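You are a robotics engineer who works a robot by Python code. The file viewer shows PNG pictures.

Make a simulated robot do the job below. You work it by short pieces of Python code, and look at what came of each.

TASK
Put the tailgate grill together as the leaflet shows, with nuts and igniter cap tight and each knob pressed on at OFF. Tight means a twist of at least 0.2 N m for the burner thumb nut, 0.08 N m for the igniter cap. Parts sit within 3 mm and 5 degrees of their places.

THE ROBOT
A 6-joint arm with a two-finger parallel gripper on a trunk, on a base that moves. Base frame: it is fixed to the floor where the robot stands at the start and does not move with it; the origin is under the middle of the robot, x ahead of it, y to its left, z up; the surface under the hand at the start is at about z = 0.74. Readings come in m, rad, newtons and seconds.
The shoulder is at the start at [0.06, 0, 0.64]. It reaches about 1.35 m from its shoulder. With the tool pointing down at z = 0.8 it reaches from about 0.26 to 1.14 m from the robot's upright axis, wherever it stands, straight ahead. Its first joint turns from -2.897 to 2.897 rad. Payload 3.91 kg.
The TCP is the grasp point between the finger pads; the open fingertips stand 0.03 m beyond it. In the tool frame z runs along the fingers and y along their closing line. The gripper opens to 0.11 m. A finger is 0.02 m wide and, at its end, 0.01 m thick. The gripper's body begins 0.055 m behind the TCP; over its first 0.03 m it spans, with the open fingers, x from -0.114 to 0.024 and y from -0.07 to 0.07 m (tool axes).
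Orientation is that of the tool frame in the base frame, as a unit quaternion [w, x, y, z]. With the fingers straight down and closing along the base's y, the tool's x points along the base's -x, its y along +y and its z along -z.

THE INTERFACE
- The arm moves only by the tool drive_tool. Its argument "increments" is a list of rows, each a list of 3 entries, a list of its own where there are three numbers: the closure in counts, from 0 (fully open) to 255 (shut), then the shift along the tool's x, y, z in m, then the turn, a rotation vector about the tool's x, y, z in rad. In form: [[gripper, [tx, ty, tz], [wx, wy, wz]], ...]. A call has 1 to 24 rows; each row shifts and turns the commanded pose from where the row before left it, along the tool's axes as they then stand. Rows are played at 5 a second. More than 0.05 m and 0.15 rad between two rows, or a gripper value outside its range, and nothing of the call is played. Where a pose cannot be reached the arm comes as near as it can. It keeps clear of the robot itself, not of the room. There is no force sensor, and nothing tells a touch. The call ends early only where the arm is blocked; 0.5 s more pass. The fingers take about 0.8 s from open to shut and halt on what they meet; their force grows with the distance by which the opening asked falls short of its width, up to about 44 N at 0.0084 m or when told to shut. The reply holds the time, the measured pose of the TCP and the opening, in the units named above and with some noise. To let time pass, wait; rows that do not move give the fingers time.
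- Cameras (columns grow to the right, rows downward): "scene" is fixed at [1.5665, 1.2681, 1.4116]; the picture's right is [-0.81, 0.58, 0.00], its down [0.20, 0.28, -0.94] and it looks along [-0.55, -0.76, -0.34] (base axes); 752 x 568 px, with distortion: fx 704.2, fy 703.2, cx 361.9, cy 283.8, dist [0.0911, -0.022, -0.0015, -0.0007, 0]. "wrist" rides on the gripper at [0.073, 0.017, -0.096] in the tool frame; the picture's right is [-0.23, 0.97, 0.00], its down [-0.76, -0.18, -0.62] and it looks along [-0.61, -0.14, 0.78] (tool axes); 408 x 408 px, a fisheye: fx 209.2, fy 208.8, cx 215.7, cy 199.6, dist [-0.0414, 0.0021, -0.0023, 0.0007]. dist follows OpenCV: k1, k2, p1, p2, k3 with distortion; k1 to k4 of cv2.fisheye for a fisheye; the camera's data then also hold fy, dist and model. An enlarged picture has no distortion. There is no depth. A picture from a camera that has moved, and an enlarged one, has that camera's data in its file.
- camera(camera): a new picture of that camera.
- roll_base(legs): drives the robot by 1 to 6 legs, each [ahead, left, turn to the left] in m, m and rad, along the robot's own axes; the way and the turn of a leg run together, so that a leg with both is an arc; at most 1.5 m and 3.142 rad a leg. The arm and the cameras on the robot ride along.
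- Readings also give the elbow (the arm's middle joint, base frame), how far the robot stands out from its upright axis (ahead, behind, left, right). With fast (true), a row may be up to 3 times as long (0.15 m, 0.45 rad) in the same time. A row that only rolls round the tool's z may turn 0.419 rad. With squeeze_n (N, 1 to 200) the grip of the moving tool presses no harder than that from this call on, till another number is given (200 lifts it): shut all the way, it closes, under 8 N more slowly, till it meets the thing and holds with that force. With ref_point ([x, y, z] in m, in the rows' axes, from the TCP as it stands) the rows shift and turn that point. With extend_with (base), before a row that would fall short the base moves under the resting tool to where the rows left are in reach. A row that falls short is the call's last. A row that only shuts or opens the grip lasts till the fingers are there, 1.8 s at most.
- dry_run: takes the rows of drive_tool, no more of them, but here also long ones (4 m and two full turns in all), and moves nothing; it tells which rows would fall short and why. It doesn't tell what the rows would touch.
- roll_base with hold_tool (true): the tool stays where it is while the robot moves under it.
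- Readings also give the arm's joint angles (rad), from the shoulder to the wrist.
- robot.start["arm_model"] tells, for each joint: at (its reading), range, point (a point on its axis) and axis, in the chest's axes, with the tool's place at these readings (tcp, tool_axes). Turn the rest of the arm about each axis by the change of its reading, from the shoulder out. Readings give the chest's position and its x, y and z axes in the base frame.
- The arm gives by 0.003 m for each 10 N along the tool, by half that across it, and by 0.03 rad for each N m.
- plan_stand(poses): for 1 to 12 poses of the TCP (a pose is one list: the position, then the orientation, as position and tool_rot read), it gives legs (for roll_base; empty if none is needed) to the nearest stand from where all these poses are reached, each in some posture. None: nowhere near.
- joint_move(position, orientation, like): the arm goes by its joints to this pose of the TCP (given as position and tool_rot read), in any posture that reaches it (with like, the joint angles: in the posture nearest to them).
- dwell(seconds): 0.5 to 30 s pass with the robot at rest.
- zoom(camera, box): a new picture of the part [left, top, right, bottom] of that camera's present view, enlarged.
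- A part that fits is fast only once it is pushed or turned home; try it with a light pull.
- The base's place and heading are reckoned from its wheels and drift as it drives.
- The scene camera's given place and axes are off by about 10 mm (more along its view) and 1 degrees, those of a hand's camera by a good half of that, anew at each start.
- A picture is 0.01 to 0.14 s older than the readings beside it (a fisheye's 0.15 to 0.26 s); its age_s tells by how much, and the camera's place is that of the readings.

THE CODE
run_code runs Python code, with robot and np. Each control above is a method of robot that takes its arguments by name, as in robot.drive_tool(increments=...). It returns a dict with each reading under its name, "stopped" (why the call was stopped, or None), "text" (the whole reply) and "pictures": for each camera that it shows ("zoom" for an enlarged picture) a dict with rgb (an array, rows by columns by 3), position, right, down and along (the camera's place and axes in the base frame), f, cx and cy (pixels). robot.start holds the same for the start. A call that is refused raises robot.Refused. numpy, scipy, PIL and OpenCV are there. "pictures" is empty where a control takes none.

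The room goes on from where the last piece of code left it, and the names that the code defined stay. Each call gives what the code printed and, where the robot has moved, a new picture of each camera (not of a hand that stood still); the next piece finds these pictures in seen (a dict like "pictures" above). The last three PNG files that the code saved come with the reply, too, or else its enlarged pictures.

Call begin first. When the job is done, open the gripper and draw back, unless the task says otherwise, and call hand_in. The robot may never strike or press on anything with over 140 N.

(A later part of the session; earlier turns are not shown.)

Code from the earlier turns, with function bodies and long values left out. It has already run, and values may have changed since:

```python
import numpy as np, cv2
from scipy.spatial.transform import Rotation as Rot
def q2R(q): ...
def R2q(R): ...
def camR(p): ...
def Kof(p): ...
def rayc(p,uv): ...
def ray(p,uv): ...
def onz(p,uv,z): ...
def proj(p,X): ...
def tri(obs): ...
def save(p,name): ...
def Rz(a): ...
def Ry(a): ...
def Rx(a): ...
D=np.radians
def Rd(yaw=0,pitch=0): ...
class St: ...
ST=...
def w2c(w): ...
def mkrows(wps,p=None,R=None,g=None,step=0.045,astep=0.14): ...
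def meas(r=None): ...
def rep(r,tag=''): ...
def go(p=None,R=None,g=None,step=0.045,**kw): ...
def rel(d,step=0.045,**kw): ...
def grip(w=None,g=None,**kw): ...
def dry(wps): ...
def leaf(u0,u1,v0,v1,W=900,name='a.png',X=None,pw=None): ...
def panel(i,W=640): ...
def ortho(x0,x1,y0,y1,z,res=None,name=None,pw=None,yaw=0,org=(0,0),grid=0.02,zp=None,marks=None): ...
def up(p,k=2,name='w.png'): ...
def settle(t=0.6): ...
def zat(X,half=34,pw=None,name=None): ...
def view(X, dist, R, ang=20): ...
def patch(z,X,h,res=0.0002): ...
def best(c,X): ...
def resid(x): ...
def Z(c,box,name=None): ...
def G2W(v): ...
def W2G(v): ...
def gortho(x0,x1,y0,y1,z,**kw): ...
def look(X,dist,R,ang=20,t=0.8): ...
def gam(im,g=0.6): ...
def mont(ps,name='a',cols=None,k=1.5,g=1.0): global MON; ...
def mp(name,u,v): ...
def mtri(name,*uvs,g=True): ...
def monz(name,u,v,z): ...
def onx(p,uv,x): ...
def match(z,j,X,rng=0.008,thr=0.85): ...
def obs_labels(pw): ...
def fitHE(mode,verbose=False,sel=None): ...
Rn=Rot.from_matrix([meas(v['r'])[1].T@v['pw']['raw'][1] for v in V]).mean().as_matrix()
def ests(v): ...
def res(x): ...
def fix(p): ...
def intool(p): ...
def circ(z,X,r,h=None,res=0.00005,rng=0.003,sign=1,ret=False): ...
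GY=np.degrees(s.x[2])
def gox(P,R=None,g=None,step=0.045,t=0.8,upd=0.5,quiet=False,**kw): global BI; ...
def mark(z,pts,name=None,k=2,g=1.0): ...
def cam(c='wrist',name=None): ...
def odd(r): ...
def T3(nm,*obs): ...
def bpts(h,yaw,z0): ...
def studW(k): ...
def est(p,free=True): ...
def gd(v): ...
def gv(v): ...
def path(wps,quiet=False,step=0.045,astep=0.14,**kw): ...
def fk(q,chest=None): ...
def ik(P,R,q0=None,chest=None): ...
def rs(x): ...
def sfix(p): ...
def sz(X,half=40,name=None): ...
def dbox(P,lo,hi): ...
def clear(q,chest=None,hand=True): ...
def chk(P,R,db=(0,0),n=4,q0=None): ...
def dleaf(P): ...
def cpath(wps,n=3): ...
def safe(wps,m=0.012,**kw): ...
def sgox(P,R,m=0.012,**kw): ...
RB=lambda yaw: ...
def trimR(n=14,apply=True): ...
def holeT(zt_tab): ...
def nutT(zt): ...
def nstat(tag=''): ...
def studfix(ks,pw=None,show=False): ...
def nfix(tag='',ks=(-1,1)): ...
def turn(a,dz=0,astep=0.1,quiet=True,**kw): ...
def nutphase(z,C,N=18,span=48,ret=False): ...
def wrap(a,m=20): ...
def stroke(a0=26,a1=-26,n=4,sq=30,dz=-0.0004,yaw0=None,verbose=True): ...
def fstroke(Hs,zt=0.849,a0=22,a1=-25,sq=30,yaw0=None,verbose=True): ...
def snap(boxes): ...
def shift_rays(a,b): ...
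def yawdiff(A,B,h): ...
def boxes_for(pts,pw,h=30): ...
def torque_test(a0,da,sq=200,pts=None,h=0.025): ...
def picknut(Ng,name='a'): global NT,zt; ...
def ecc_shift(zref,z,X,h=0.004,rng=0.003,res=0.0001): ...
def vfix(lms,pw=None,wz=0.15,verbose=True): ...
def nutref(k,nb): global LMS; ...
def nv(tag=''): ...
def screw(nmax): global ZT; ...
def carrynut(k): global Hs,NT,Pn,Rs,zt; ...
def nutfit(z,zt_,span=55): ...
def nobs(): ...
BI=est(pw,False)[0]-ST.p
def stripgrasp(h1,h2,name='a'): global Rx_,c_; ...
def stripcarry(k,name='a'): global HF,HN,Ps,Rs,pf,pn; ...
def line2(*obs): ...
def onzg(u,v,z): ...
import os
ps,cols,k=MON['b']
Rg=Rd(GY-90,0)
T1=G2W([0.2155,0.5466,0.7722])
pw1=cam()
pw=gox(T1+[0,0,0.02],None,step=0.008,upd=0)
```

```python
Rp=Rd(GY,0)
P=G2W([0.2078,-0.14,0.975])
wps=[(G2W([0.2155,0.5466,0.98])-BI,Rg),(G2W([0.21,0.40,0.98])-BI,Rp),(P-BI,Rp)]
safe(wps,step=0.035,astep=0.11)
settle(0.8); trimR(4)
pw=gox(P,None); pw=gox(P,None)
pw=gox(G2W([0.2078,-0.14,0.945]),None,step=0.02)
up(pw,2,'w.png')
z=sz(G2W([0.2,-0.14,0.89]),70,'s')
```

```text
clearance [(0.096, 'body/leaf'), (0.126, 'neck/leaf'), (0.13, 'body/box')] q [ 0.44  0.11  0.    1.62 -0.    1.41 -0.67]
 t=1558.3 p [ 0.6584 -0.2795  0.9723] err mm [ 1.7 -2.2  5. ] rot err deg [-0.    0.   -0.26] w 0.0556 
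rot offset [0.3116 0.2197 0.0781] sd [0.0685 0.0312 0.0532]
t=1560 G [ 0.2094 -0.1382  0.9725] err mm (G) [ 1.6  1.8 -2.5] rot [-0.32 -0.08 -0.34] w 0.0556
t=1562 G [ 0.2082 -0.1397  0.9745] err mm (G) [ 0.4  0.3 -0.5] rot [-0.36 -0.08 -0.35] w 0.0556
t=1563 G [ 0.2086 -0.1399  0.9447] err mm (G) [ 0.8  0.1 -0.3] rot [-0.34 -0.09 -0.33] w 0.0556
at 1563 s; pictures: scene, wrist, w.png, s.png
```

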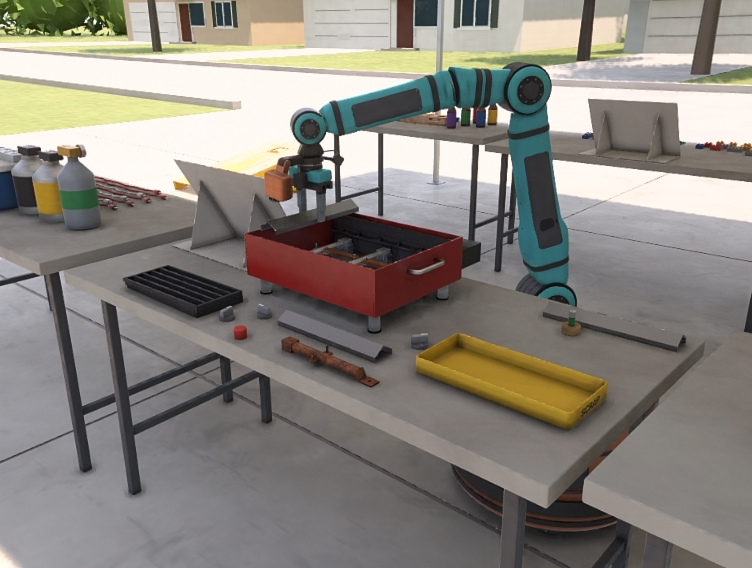

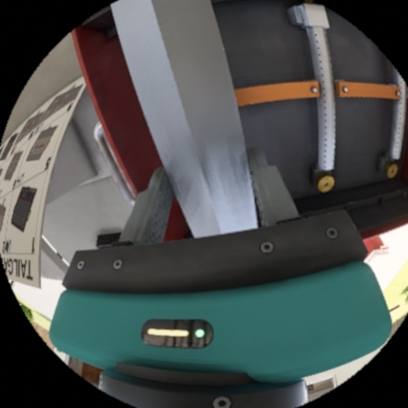

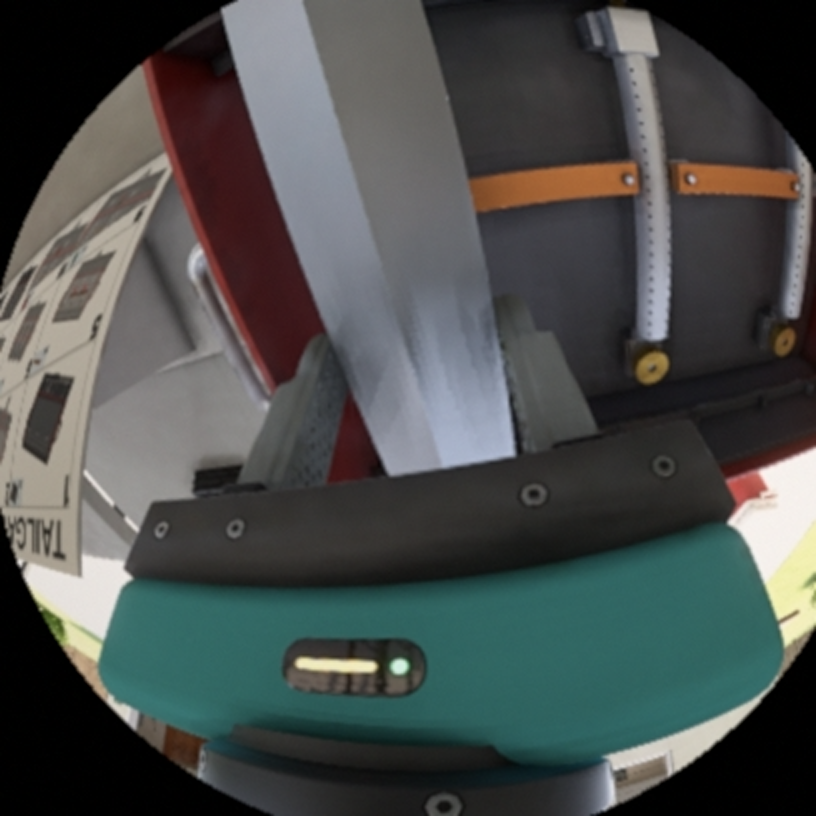

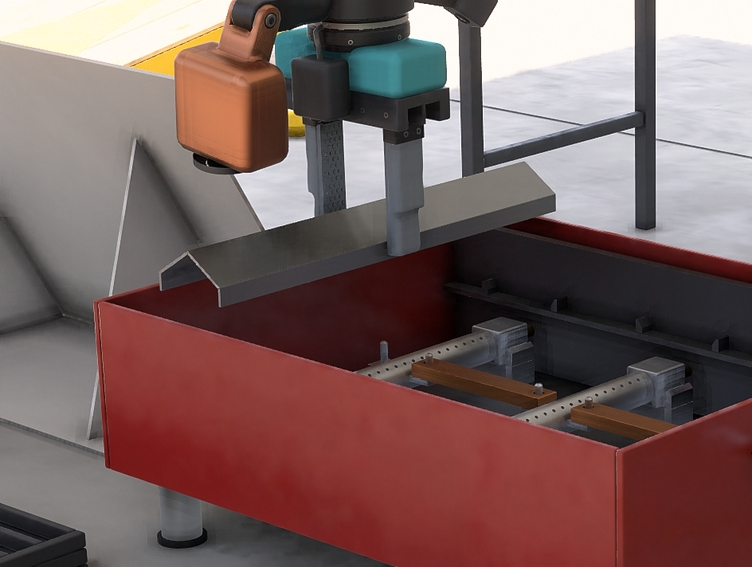

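```python
import dis
c=trimR.__code__; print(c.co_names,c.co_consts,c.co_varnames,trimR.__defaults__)
def oriG(n=6,Rref=None):
    Rref=Rp if Rref is None else Rref
    a=[];b=[]
    for i in range(n):
        ST.last=robot.dwell(seconds=0.5); p=cam(); pm,Rm=meas(); Rk=p['raw'][1]@Rn.T
        a.append(np.degrees(Rot.from_matrix(Rm@Rref.T).as_rotvec())@Rz(D(GY))); b.append(np.degrees(Rot.from_matrix(Rk@Rref.T).as_rotvec())@Rz(D(GY)))
    print('reading',np.mean(a,0),np.std(a,0),'camera',np.mean(b,0),np.std(b,0),'cmd',np.degrees(Rot.from_matrix(ST.R@Rref.T).as_rotvec())@Rz(D(GY)))
oriG()
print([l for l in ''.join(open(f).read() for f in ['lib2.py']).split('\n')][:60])
```

```text
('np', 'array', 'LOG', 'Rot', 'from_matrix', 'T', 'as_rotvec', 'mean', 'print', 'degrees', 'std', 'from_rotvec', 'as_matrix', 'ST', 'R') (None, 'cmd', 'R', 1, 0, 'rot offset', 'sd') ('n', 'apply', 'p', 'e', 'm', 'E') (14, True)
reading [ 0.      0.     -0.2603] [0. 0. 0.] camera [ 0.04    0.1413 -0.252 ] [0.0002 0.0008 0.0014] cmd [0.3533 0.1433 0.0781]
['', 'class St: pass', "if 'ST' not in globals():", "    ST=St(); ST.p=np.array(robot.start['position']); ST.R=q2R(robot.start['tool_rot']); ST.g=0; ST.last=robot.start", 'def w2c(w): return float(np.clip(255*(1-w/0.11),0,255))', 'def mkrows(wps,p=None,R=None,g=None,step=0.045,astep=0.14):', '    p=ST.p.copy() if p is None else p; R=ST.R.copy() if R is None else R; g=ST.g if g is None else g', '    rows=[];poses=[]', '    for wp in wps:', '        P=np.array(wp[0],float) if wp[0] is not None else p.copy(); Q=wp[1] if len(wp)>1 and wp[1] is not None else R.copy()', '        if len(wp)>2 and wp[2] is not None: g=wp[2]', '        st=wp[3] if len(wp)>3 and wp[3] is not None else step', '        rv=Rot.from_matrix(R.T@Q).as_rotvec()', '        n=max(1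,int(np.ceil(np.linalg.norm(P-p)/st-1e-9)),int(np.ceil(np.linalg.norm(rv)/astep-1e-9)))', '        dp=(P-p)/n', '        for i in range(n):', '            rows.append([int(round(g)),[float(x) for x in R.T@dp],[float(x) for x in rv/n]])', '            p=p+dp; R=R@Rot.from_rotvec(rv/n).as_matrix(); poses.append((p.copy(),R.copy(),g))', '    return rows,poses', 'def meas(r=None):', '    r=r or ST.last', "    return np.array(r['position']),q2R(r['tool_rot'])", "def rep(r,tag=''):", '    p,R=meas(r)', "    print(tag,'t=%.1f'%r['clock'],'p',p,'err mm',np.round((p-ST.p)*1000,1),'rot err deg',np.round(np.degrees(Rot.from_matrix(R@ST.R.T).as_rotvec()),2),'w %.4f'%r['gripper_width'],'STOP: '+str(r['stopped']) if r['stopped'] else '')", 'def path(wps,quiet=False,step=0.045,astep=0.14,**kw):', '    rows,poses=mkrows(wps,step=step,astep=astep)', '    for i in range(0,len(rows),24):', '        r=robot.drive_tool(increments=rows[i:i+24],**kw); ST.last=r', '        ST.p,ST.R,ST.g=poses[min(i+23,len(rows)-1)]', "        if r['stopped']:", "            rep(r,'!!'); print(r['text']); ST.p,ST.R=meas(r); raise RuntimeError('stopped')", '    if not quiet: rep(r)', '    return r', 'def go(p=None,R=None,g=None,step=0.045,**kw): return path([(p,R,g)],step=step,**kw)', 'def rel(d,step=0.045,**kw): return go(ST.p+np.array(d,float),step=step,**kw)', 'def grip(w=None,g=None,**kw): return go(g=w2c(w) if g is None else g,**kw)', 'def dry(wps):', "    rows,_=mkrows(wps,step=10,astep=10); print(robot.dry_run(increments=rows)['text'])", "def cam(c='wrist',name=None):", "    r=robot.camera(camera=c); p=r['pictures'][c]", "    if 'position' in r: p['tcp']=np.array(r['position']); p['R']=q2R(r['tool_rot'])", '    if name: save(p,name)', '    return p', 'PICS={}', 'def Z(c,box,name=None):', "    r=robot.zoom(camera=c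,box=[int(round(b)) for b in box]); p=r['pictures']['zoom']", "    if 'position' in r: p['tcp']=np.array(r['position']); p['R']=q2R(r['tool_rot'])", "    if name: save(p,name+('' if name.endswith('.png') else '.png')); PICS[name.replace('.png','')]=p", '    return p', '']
at 1566 s; pictures: scene, wrist
```

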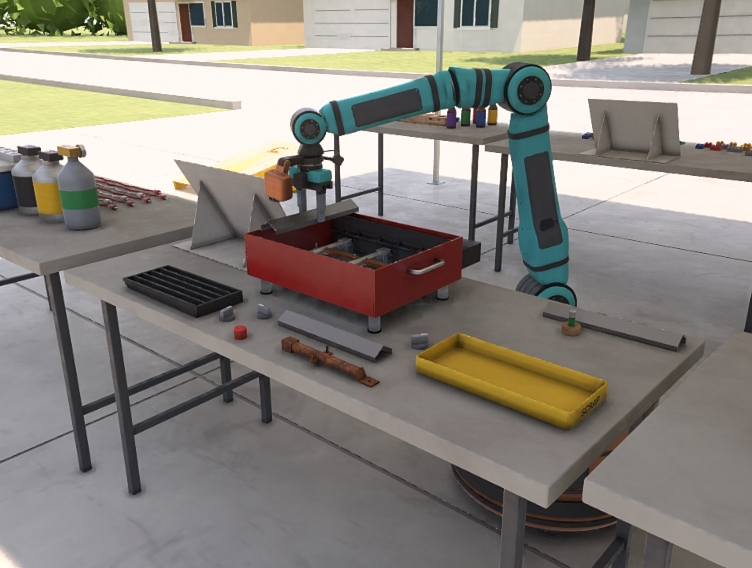

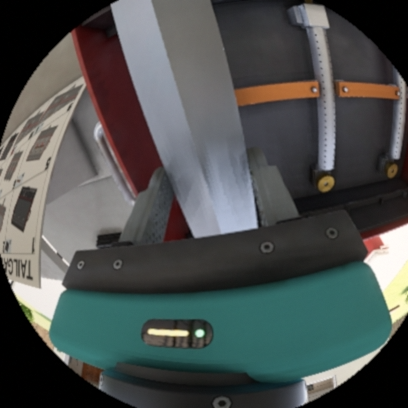

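```python
trimR(5)
pw=gox(G2W([0.2078,-0.14,0.93]),Rp,step=0.01)
pw=gox(G2W([0.2078,-0.14,0.916]),None,step=0.005)
pw=gox(G2W([0.2078,-0.14,0.890]),None,step=0.008)
up(pw,2,'w.png')
z=sz(G2W([0.12,-0.14,0.86]),36,'s')
```

```text
rot offset [-0.3094 -0.1603 -0.3348] sd [0.     0.0004 0.0006]
t=1568 G [ 0.2071 -0.1401  0.9302] err mm (G) [-0.7 -0.1  0.2] rot [0.1  0.15 0.23] w 0.0556
t=1570 G [ 0.2066 -0.1393  0.917 ] err mm (G) [-1.2  0.7  1. ] rot [0.11 0.14 0.29] w 0.0556
t=1572 G [ 0.2077 -0.1385  0.8906] err mm (G) [-0.1  1.5  0.6] rot [0.12 0.12 0.26] w 0.0556
at 1572 s; pictures: scene, wrist, w.png, s.png
```

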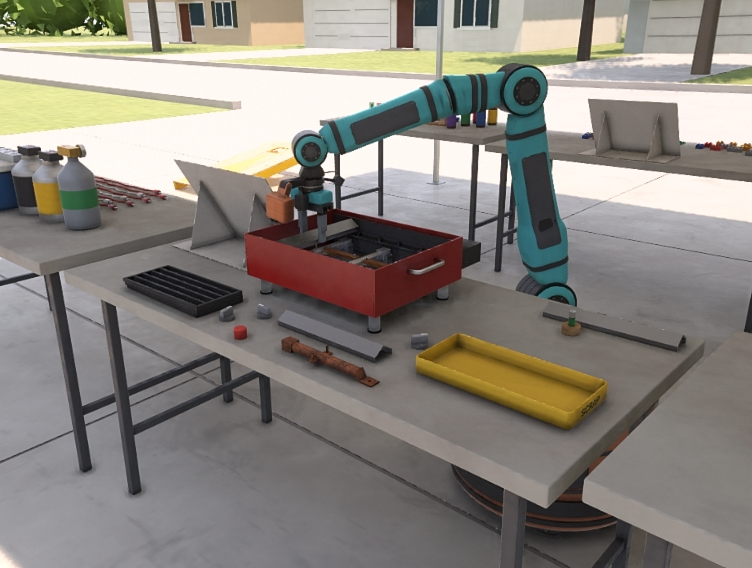

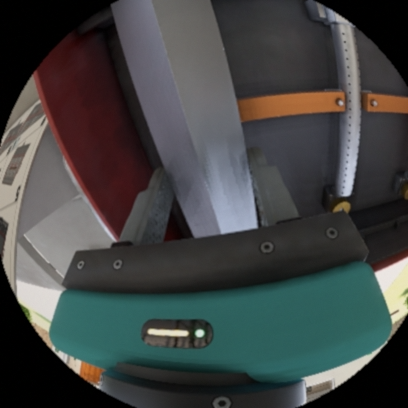

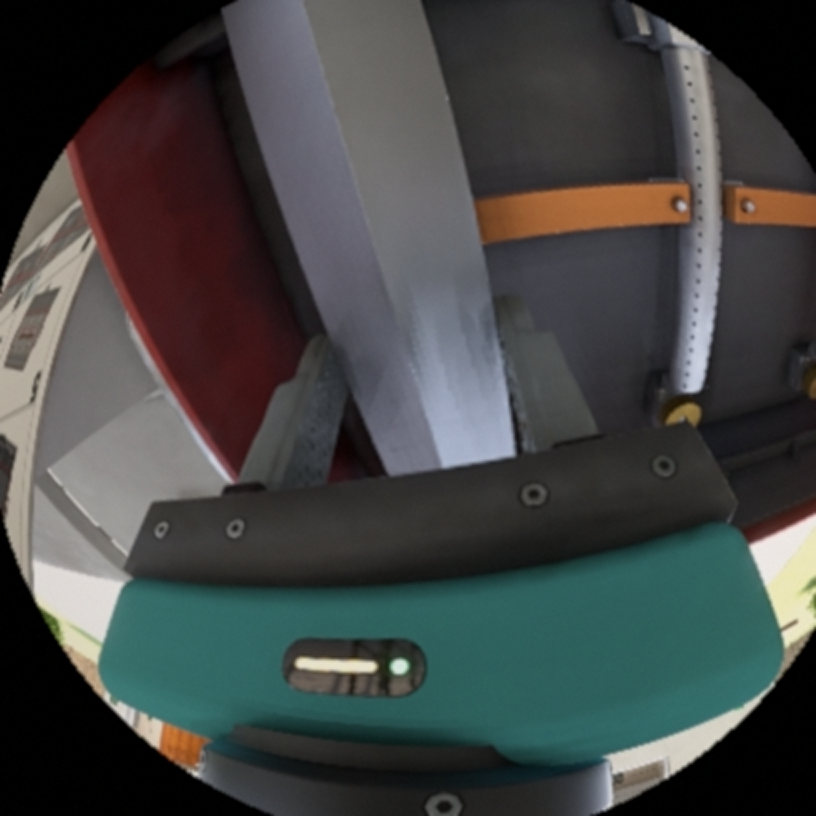

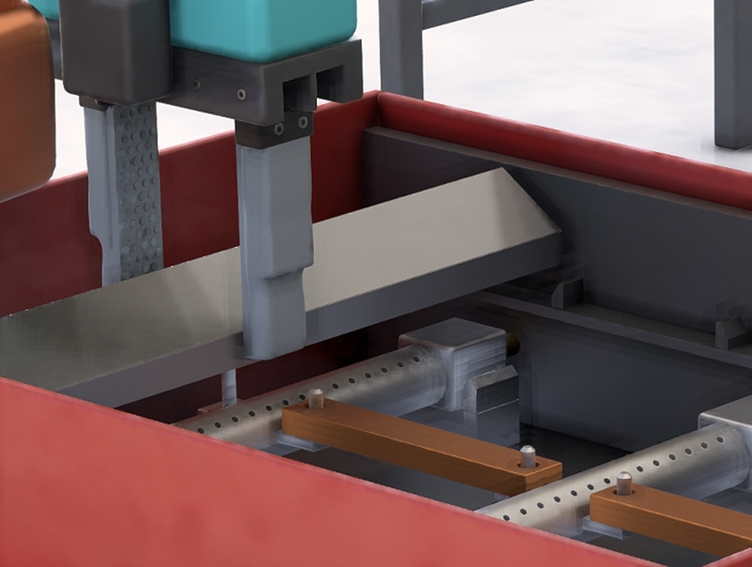

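```python
pw=gox(G2W([0.2078,-0.14,0.887]),None,step=0.005)
pw=gox(G2W([0.2078,-0.14,0.880]),None,step=0.003,upd=0.3)
pw=gox(G2W([0.2078,-0.14,0.8755]),None,step=0.002,upd=0)
up(pw,2,'w.png')
z=sz(G2W([0.10,-0.13,0.85]),26,'s')
```

```text
t=1574 G [ 0.2084 -0.1393  0.8873] err mm (G) [0.6 0.7 0.3] rot [0.09 0.11 0.29] w 0.0556
t=1576 G [ 0.2075 -0.1402  0.8801] err mm (G) [-0.3 -0.2  0.1] rot [0.11 0.22 0.15] w 0.0556
t=1577 G [ 0.2071 -0.1403  0.8761] err mm (G) [-0.7 -0.3  0.6] rot [0.14 0.23 0.05] w 0.0556
at 1577 s; pictures: scene, wrist, w.png, s.png
```

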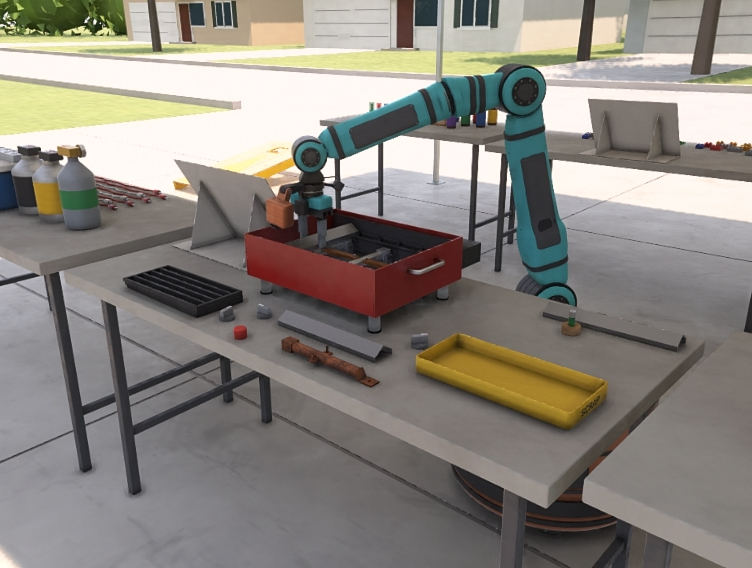

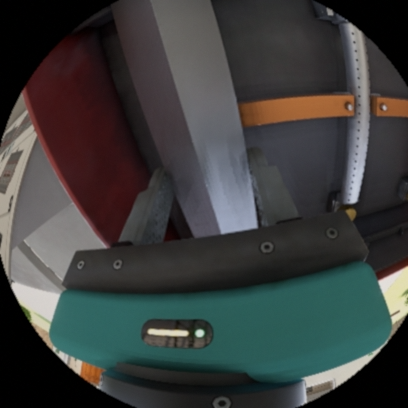

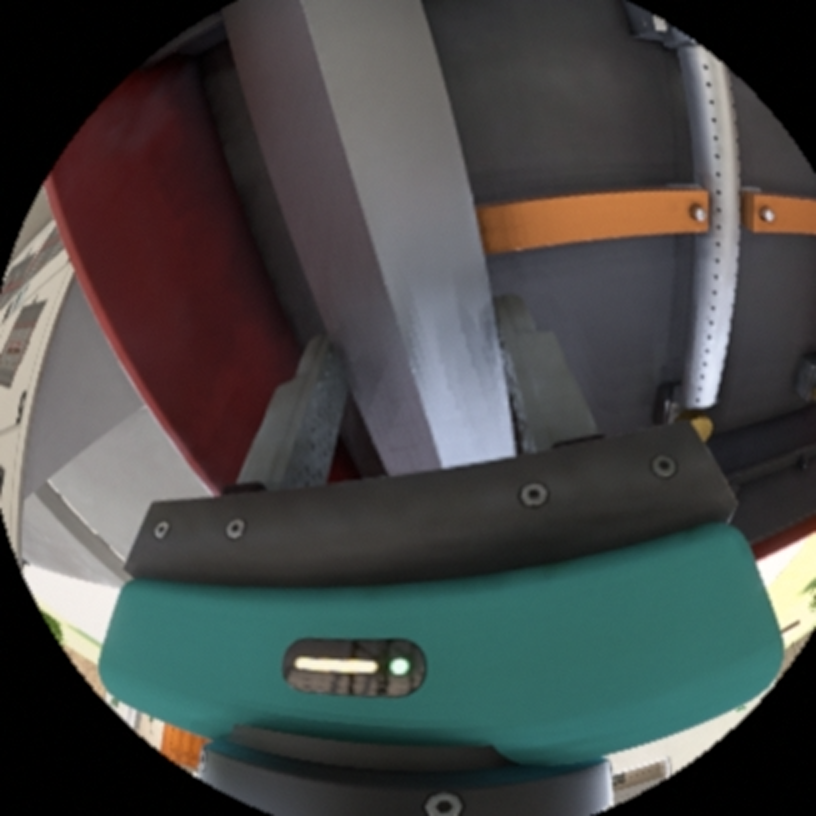

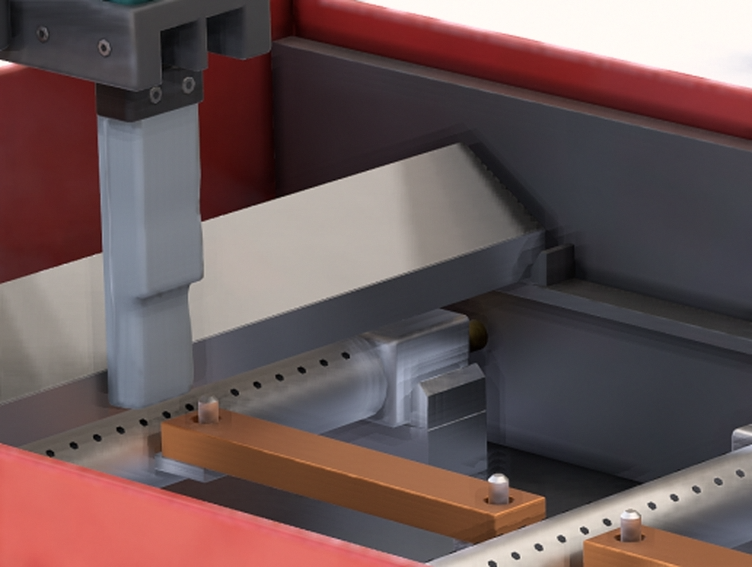

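```python
pw=gox(G2W([0.2078,-0.14,0.8745]),None,step=0.002,upd=0)
grip(0.070); settle(0.5)
pw=gox(G2W([0.2078,-0.14,0.96]),None,step=0.03)
def tentcheck(k):
    y=0.14*k
    pw=gox(G2W([0.14,y,0.96]),None,quiet=True)
    a=gortho(0.04,0.10,y-0.05,y+0.05,0.855,pw=pw,res=0.00016,grid=0.01,marks=[(0.0603,y-0.028),(0.0603,y+0.028)])
    pw=gox(G2W([0.33,y,0.96]),None,quiet=True)
    b=gortho(0.315,0.375,y-0.05,y+0.05,0.855,pw=pw,res=0.00016,grid=0.01,marks=[(0.3553,y-0.028),(0.3553,y+0.028)])
    save(gam(np.vstack([b,a]),0.7),'o.png')
tentcheck(-1)
```

```text
t=1578 G [ 0.2071 -0.1402  0.8761] err mm (G) [-0.7 -0.2  1.6] rot [0.14 0.2  0.05] w 0.0556
 t=1578.9 p [ 0.6584 -0.2803  0.8736] err mm [ 1.8 -0.5  6.2] rot err deg [ 0.09  0.24 -0.02] w 0.0696 
t=1581 G [ 0.2078 -0.1408  0.9594] err mm (G) [ 0.  -0.8 -0.6] rot [0.17 0.22 0.04] w 0.0696
at 1586 s; pictures: scene, wrist, o.png
```

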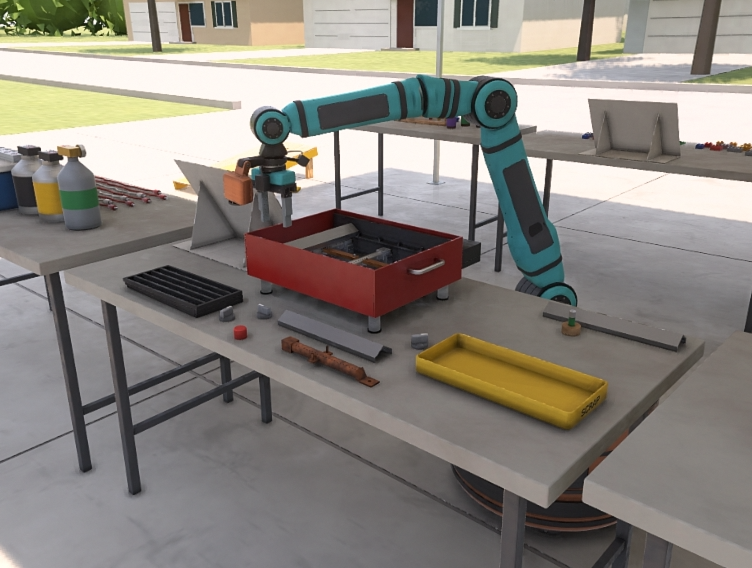

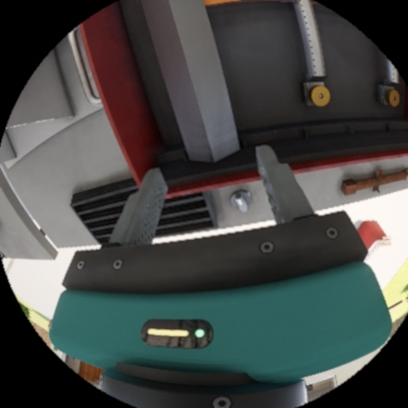

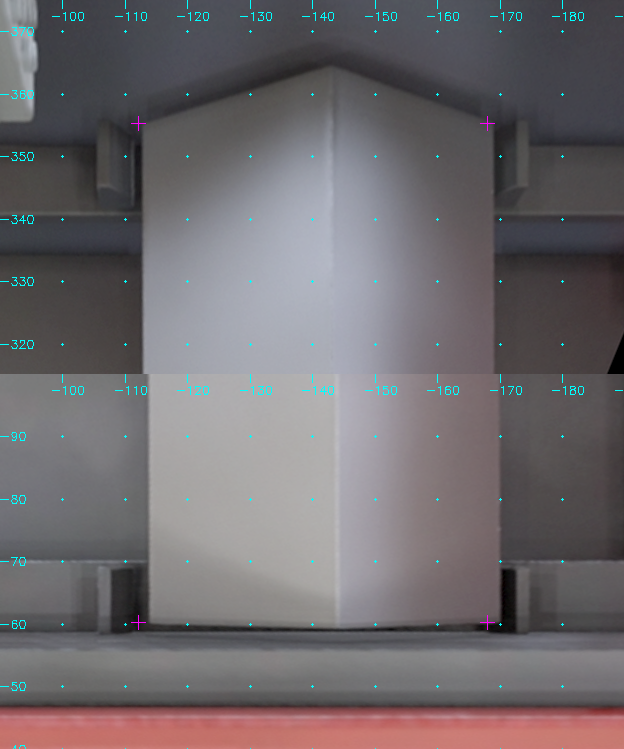

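```python
safe([(G2W([0.21,0.0,1.0])-BI,Rp),(G2W([0.12,0.40,1.0])-BI,Rd(GY-45,0)),(G2W([-0.005,0.66,0.90])-BI,Rg)])
pw=gox(G2W([0.012,0.66,0.86]),None)
pw=gox(G2W([0.012,0.66,0.86]),None)
b=gortho(-0.06,0.05,0.68,0.76,0.7525,pw=pw,res=0.00016,grid=0.01)
pw=sgox(G2W([0.012,0.39,0.86]),Rg)
a=gortho(-0.06,0.05,0.39,0.47,0.7525,pw=pw,res=0.00016,grid=0.01)
save(np.hstack([b[:680],a[:680]]),'o.png')
```

```text
clearance [(0.119, 'upper/table'), (0.121, 'body/box'), (0.124, 'neck/box')] q [-1.14 -0.14  0.    2.03  0.    1.25  2.48]
 t=1591.4 p [0.2674 0.4491 0.9002] err mm [ 0.5 -2.1  7. ] rot err deg [ 0.   -0.    0.37] w 0.0696 
t=1593 G [0.0099 0.6585 0.8603] err mm (G) [-2.1 -1.5  0.3] rot [0.03 0.01 0.36] w 0.0696
t=1594 G [0.0105 0.6589 0.8602] err mm (G) [-1.5 -1.1  0.2] rot [0.05 0.02 0.39] w 0.0696
clearance [(0.062, 'body/box'), (0.077, 'body/panel'), (0.144, 'neck/box')] q [-0.59 -0.39  0.    2.31  0.    1.23  1.93]
t=1597 G [0.0112 0.3895 0.8607] err mm (G) [-0.8 -0.5  0.7] rot [0.08 0.05 0.33] w 0.0696
at 1597 s; pictures: scene, wrist, o.png
```

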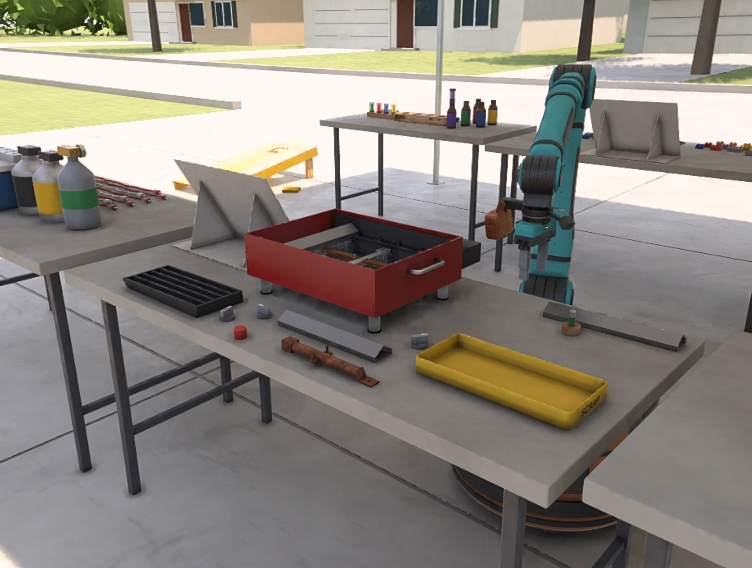

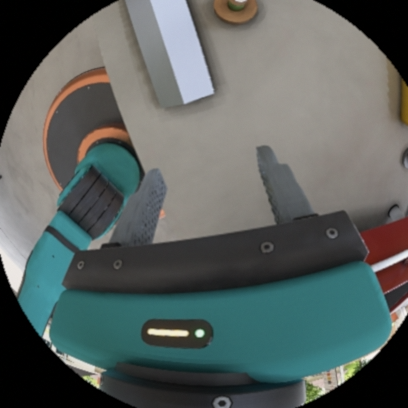

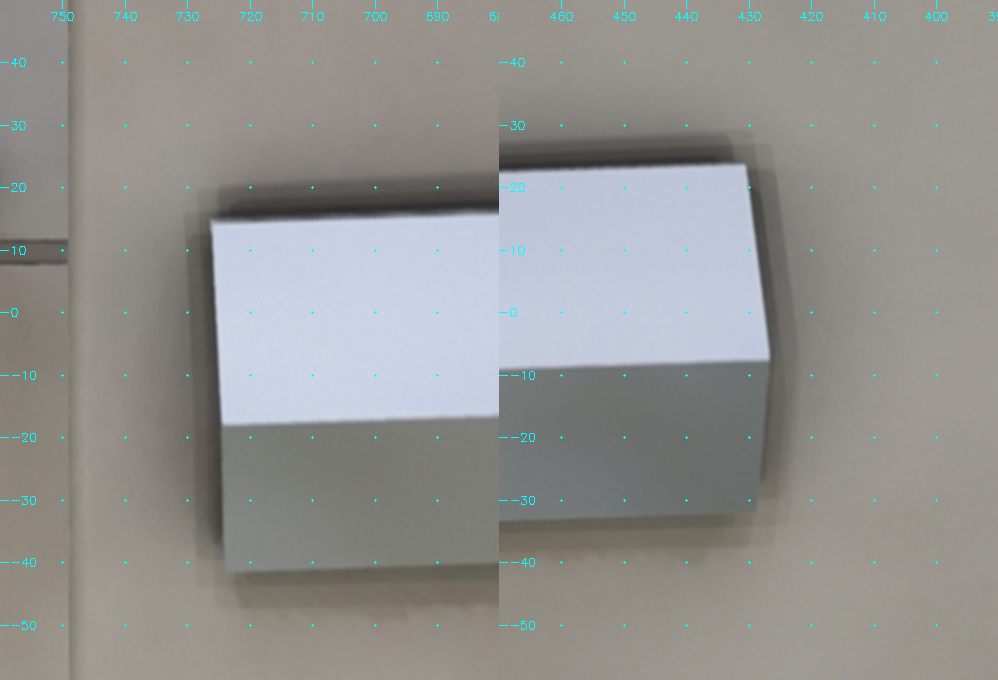

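```python
def pick_tent(C,Rg):
    T=G2W([C[0],C[1],0.7722])
    pw=sgox(T+[0,0,0.08],Rg,g=w2c(0.070)); pw=gox(T+[0,0,0.04],None); trimR(2)
    pw=gox(T+[0,0,0.014],Rg,step=0.02); pw=gox(T+[0,0,0.001],None,step=0.01,upd=0.3)
    pw0=gox(T,None,step=0.01,upd=0)
    r=grip(g=255,squeeze_n=35); settle(0.6); pw1=cam(); print('grasp at',ST.last['gripper_width'],W2G(pw1['tcp']))
    pw=gox(T+[0,0,0.025],None,step=0.008,upd=0)
    mont([pw0,pw1,pw],'a',3,1.2); z=sz(T,45,'s'); return pw1
Rg2=Rd(GY-90+1.82,0)
pw1=pick_tent((-0.0088,0.5774),Rg2)
```

```text
clearance [(0.088, 'body/box'), (0.099, 'body/panel'), (0.167, 'body/table')] q [-1.02 -0.23  0.    2.2   0.    1.17  2.33]
t=1599 G [-0.0096  0.5779  0.8532] err mm (G) [-0.8  0.5  1. ] rot [-0.05  0.3   0.05] w 0.0696
t=1601 G [-0.0076  0.5764  0.8121] err mm (G) [ 1.2 -1.  -0.1] rot [-0.06  0.29  0.02] w 0.0696
rot offset [-0.1203  0.2722  0.0313] sd [0.004  0.0084 0.0163]
t=1602 G [-0.01    0.5773  0.7865] err mm (G) [-1.2 -0.1  0.3] rot [0.31 0.09 0.02] w 0.0696
t=1604 G [-0.0094  0.5778  0.7731] err mm (G) [-0.6  0.4 -0.1] rot [0.32 0.07 0.05] w 0.0696
t=1605 G [-0.0098  0.5782  0.7721] err mm (G) [-1.   0.8 -0.1] rot [ 0.32  0.1  -0.  ] w 0.0696
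 t=1606.3 p [0.2829 0.3709 0.7716] err mm [-1.4 -1.3  7.4] rot err deg [-0.07 -0.09  0.09] w 0.0557 
grasp at 0.0557 [-0.0093  0.5778  0.7717]
t=1609 G [-0.0092  0.5782  0.7961] err mm (G) [-0.4  0.8 -1.1] rot [-0.18 -0.15  0.08] w 0.0557
at 1609 s; pictures: scene, wrist, a.png, s.png
```

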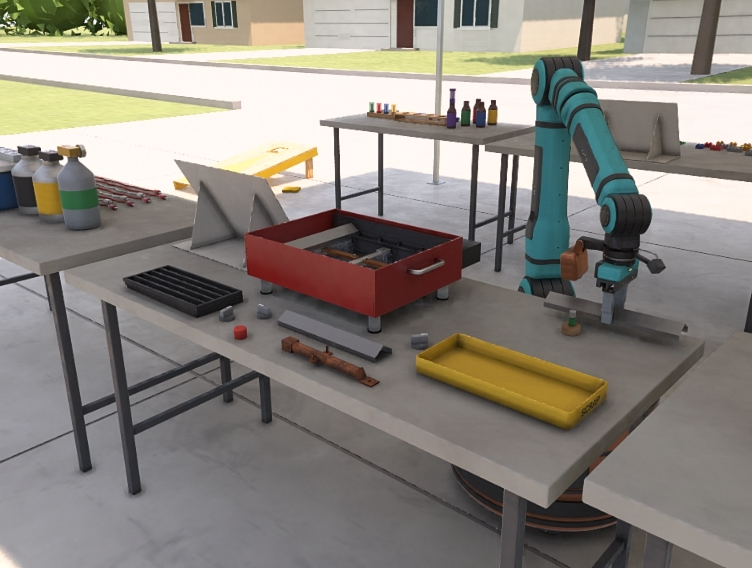

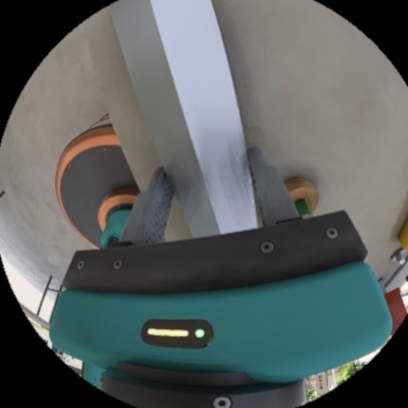

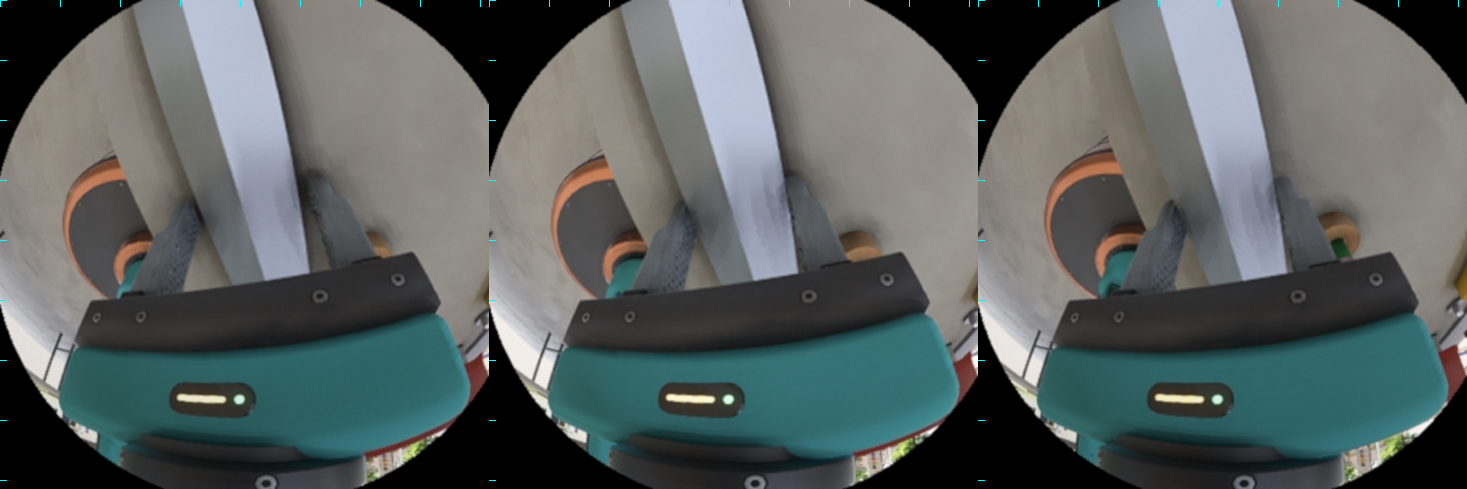

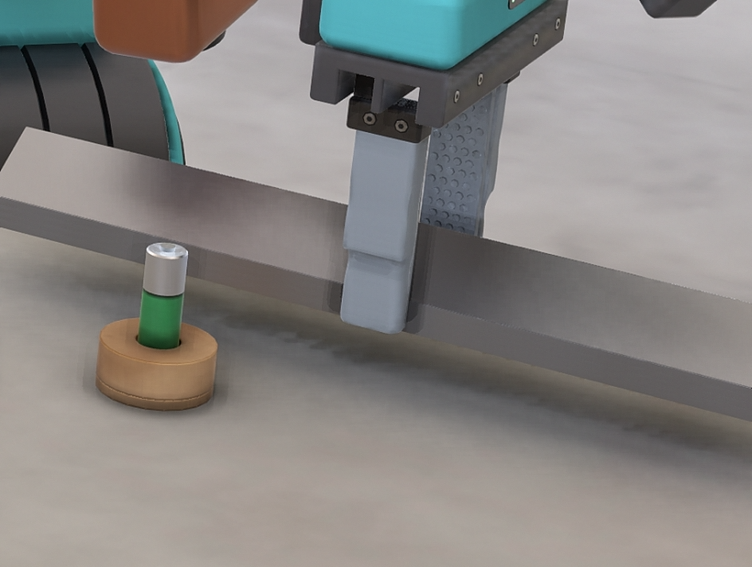

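```python
def bring_tent(k,dz,dx=0):
    y=0.14*k; x=0.2078+dx
    pw=gox(G2W([x,y,0.975]),Rp); pw=gox(G2W([x,y,0.945]),None,step=0.02); trimR(2)
    pw=gox(G2W([x,y,0.930]),Rp,step=0.01)
    pw=gox(G2W([x,y,0.914]),None,step=0.005)
    pw=gox(G2W([x,y,0.843+dz+0.014]),None,step=0.008)
    pw=gox(G2W([x,y,0.843+dz+0.011]),None,step=0.005)
    up(pw,2,'w.png'); z=sz(G2W([0.10,y,0.86]),32,'s')
safe([(G2W([-0.009,0.578,0.98])-BI,Rg2),(G2W([0.21,0.52,0.98])-BI,Rg),(G2W([0.21,0.36,0.98])-BI,Rp),(G2W([0.2078,0,0.975])-BI,Rp)],step=0.035,astep=0.11)
bring_tent(0,0.0317,-0.0003)
```

```text
clearance [(0.13, 'body/box'), (0.133, 'neck/box'), (0.138, 'body/table')] q [ 0.25 -0.01  0.    1.77 -0.    1.39 -0.48]
 t=1618.7 p [ 0.626  -0.1415  0.9747] err mm [-0.3 -0.5  7.7] rot err deg [ 0.13 -0.1   0.09] w 0.0557 
t=1620 G [0.208  0.0018 0.9745] err mm (G) [ 0.5  1.8 -0.5] rot [ 0.07 -0.14  0.08] w 0.0557
t=1622 G [0.2069 0.0018 0.9449] err mm (G) [-0.6  1.8 -0.1] rot [ 0.06 -0.13  0.08] w 0.0557
rot offset [ 0.0917 -0.1178  0.079 ] sd [0.0051 0.0041 0.0029]
t=1623 G [0.2064 0.0003 0.9296] err mm (G) [-1.1  0.3 -0.4] rot [ 0.04 -0.1   0.03] w 0.0557
t=1626 G [0.2077 0.0012 0.9127] err mm (G) [ 0.2  1.2 -1.3] rot [ 0.11 -0.13  0.05] w 0.0557
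t=1628 G [ 0.2084 -0.0008  0.8881] err mm (G) [ 0.9 -0.8 -0.6] rot [ 0.03 -0.14  0.03] w 0.0557
t=1629 G [0.2083 0.0005 0.8869] err mm (G) [0.8 0.5 1.2] rot [ 0.04 -0.18  0.04] w 0.0557
at 1629 s; pictures: scene, wrist, w.png, s.png
```

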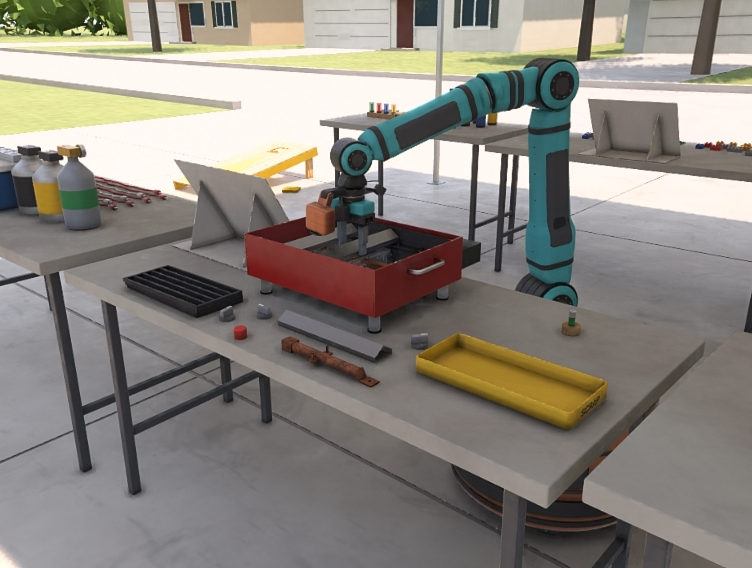

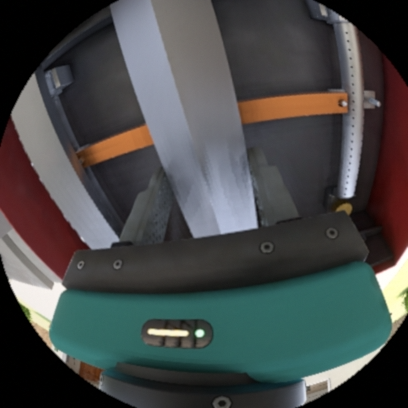

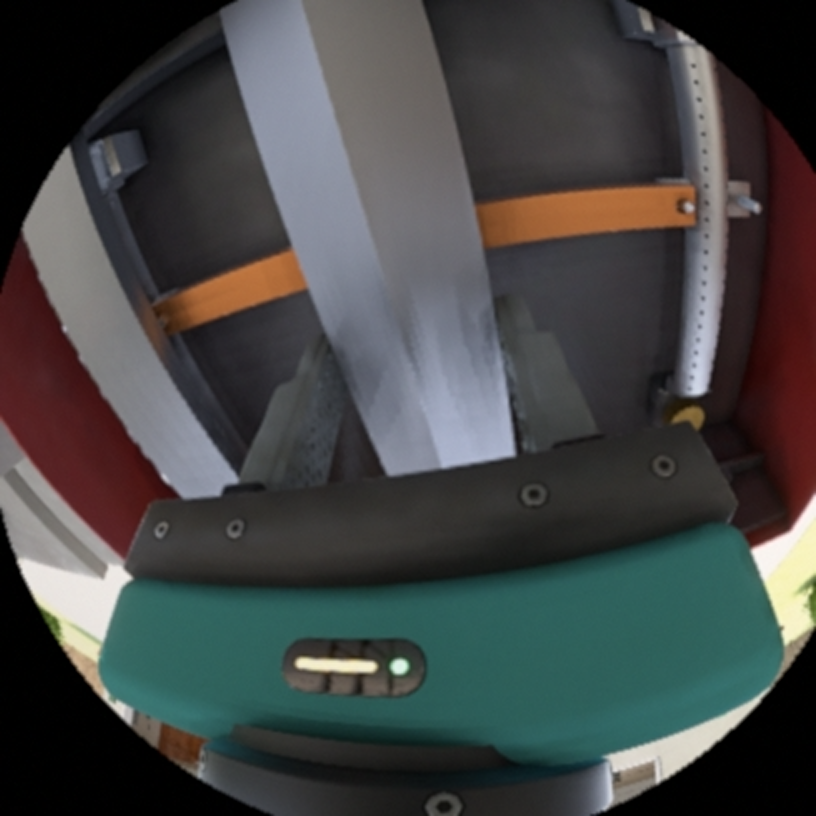

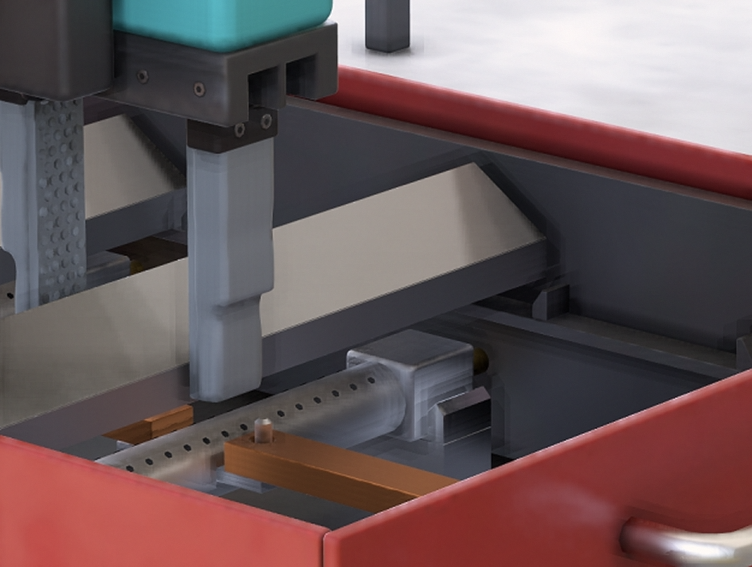

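```python
def set_tent(k,dz,dx=0,dy=0):
    y=0.14*k+dy; x=0.2078+dx; z0=0.843+dz
    pw=gox(G2W([x,y,z0+0.004]),None,step=0.003,upd=0.3)
    pw=gox(G2W([x,y,z0-0.001]),None,step=0.002,upd=0)
    q,_=est(pw,False); print('z',q[2],'wanted',z0); z=sz(G2W([0.10,y,0.85]),26,'s')
    assert q[2]<z0+0.0018
    grip(0.070); settle(0.5)
    pw=gox(G2W([x,y,0.96]),None,step=0.03)
    tentcheck(k)
set_tent(0,0.0317,-0.0003,0.0004)
```

```text
t=1631 G [0.2082 0.0004 0.8794] err mm (G) [0.7 0.  0.7] rot [ 0.07 -0.13  0.05] w 0.0557
t=1632 G [0.2076 0.0006 0.8752] err mm (G) [0.1 0.2 1.5] rot [ 0.15 -0.15 -0.15] w 0.0557
z 0.8752394666129408 wanted 0.8746999999999999
 t=1633.1 p [ 0.6255 -0.1405  0.8735] err mm [-0.5  2.6  7.1] rot err deg [ 0.24 -0.09 -0.15] w 0.0695 
t=1636 G [0.2067 0.0001 0.9589] err mm (G) [-0.8 -0.3 -1.1] rot [ 0.2  -0.13 -0.17] w 0.0695
at 1640 s; pictures: scene, wrist, s.png, o.png
```

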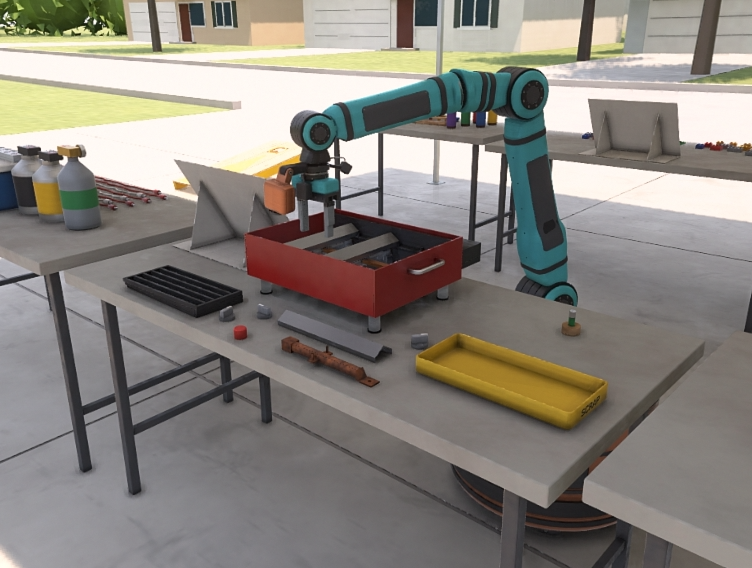

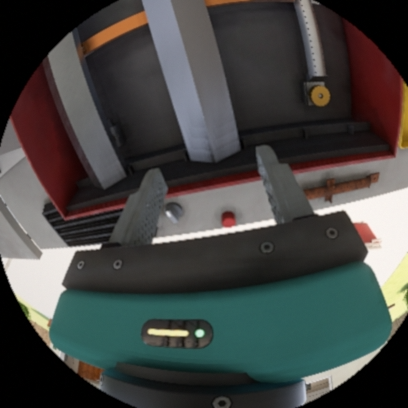

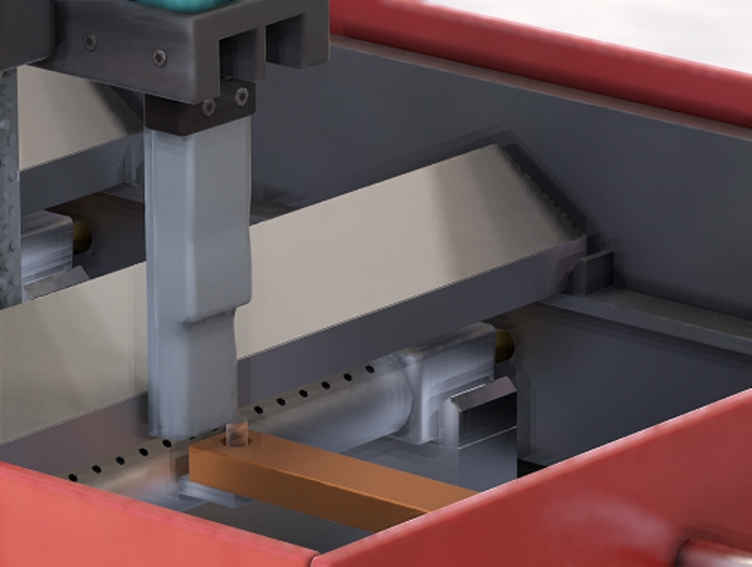

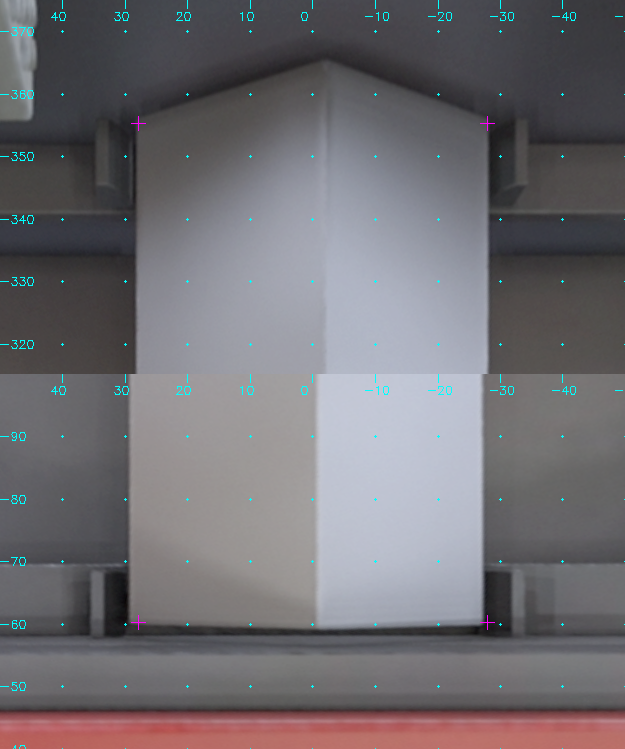

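```python
safe([(G2W([0.36,0.05,0.98])-BI,Rp),(G2W([0.45,0.0,0.97])-BI,Rg)])
pw=gox(G2W([0.45,-0.04,0.95]),None); pw=gox(G2W([0.45,-0.04,0.95]),None); pA=pw
a=gortho(0.38,0.49,-0.05,0.03,0.7525,pw=pw,res=0.00016,grid=0.01)
zA=zat(G2W([0.43,-0.01,0.75]),45,pw)
pw=sgox(G2W([0.45,0.09,0.95]),Rg); pB=pw
c=gortho(0.34,0.60,-0.12,0.36,0.7525,pw=pw,res=0.0005,grid=0.02,name='c')
pw=sgox(G2W([0.45,0.24,0.95]),Rg); pC=pw
b=gortho(0.38,0.49,0.25,0.33,0.7525,pw=pw,res=0.00016,grid=0.01)
save(np.hstack([b[:680],a[:680]]),'o.png')
```

```text
clearance [(0.094, 'upper/table'), (0.098, 'upper/panel'), (0.122, 'body/box')] q [ 0.11  0.37  0.    1.29 -0.    1.48  1.23]
 t=1643.2 p [ 0.8614 -0.0886  0.9707] err mm [-1.3  0.2  7.8] rot err deg [0.23 0.11 0.12] w 0.0695 
t=1645 G [ 0.4499 -0.0405  0.9508] err mm (G) [-0.1 -0.5  0.8] rot [ 0.08 -0.1   0.17] w 0.0695
t=1646 G [ 0.4508 -0.0408  0.9498] err mm (G) [ 0.8 -0.8 -0.2] rot [ 0.09 -0.1   0.17] w 0.0695
clearance [(0.092, 'upper/table'), (0.096, 'upper/panel'), (0.107, 'body/box')] q [-0.    0.33  0.    1.39 -0.    1.43  1.34]
t=1648 G [0.4487 0.0892 0.9506] err mm (G) [-1.3 -0.8  0.6] rot [ 0.03 -0.07  0.15] w 0.0695
clearance [(0.101, 'upper/table'), (0.107, 'body/box'), (0.11, 'upper/panel')] q [-0.19  0.29  0.    1.44  0.    1.41  1.53]
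t=1651 G [0.4507 0.2408 0.951 ] err mm (G) [0.7 0.8 1. ] rot [-0.07  0.03  0.15] w 0.0695
at 1651 s; pictures: scene, wrist, c.png, o.png
```

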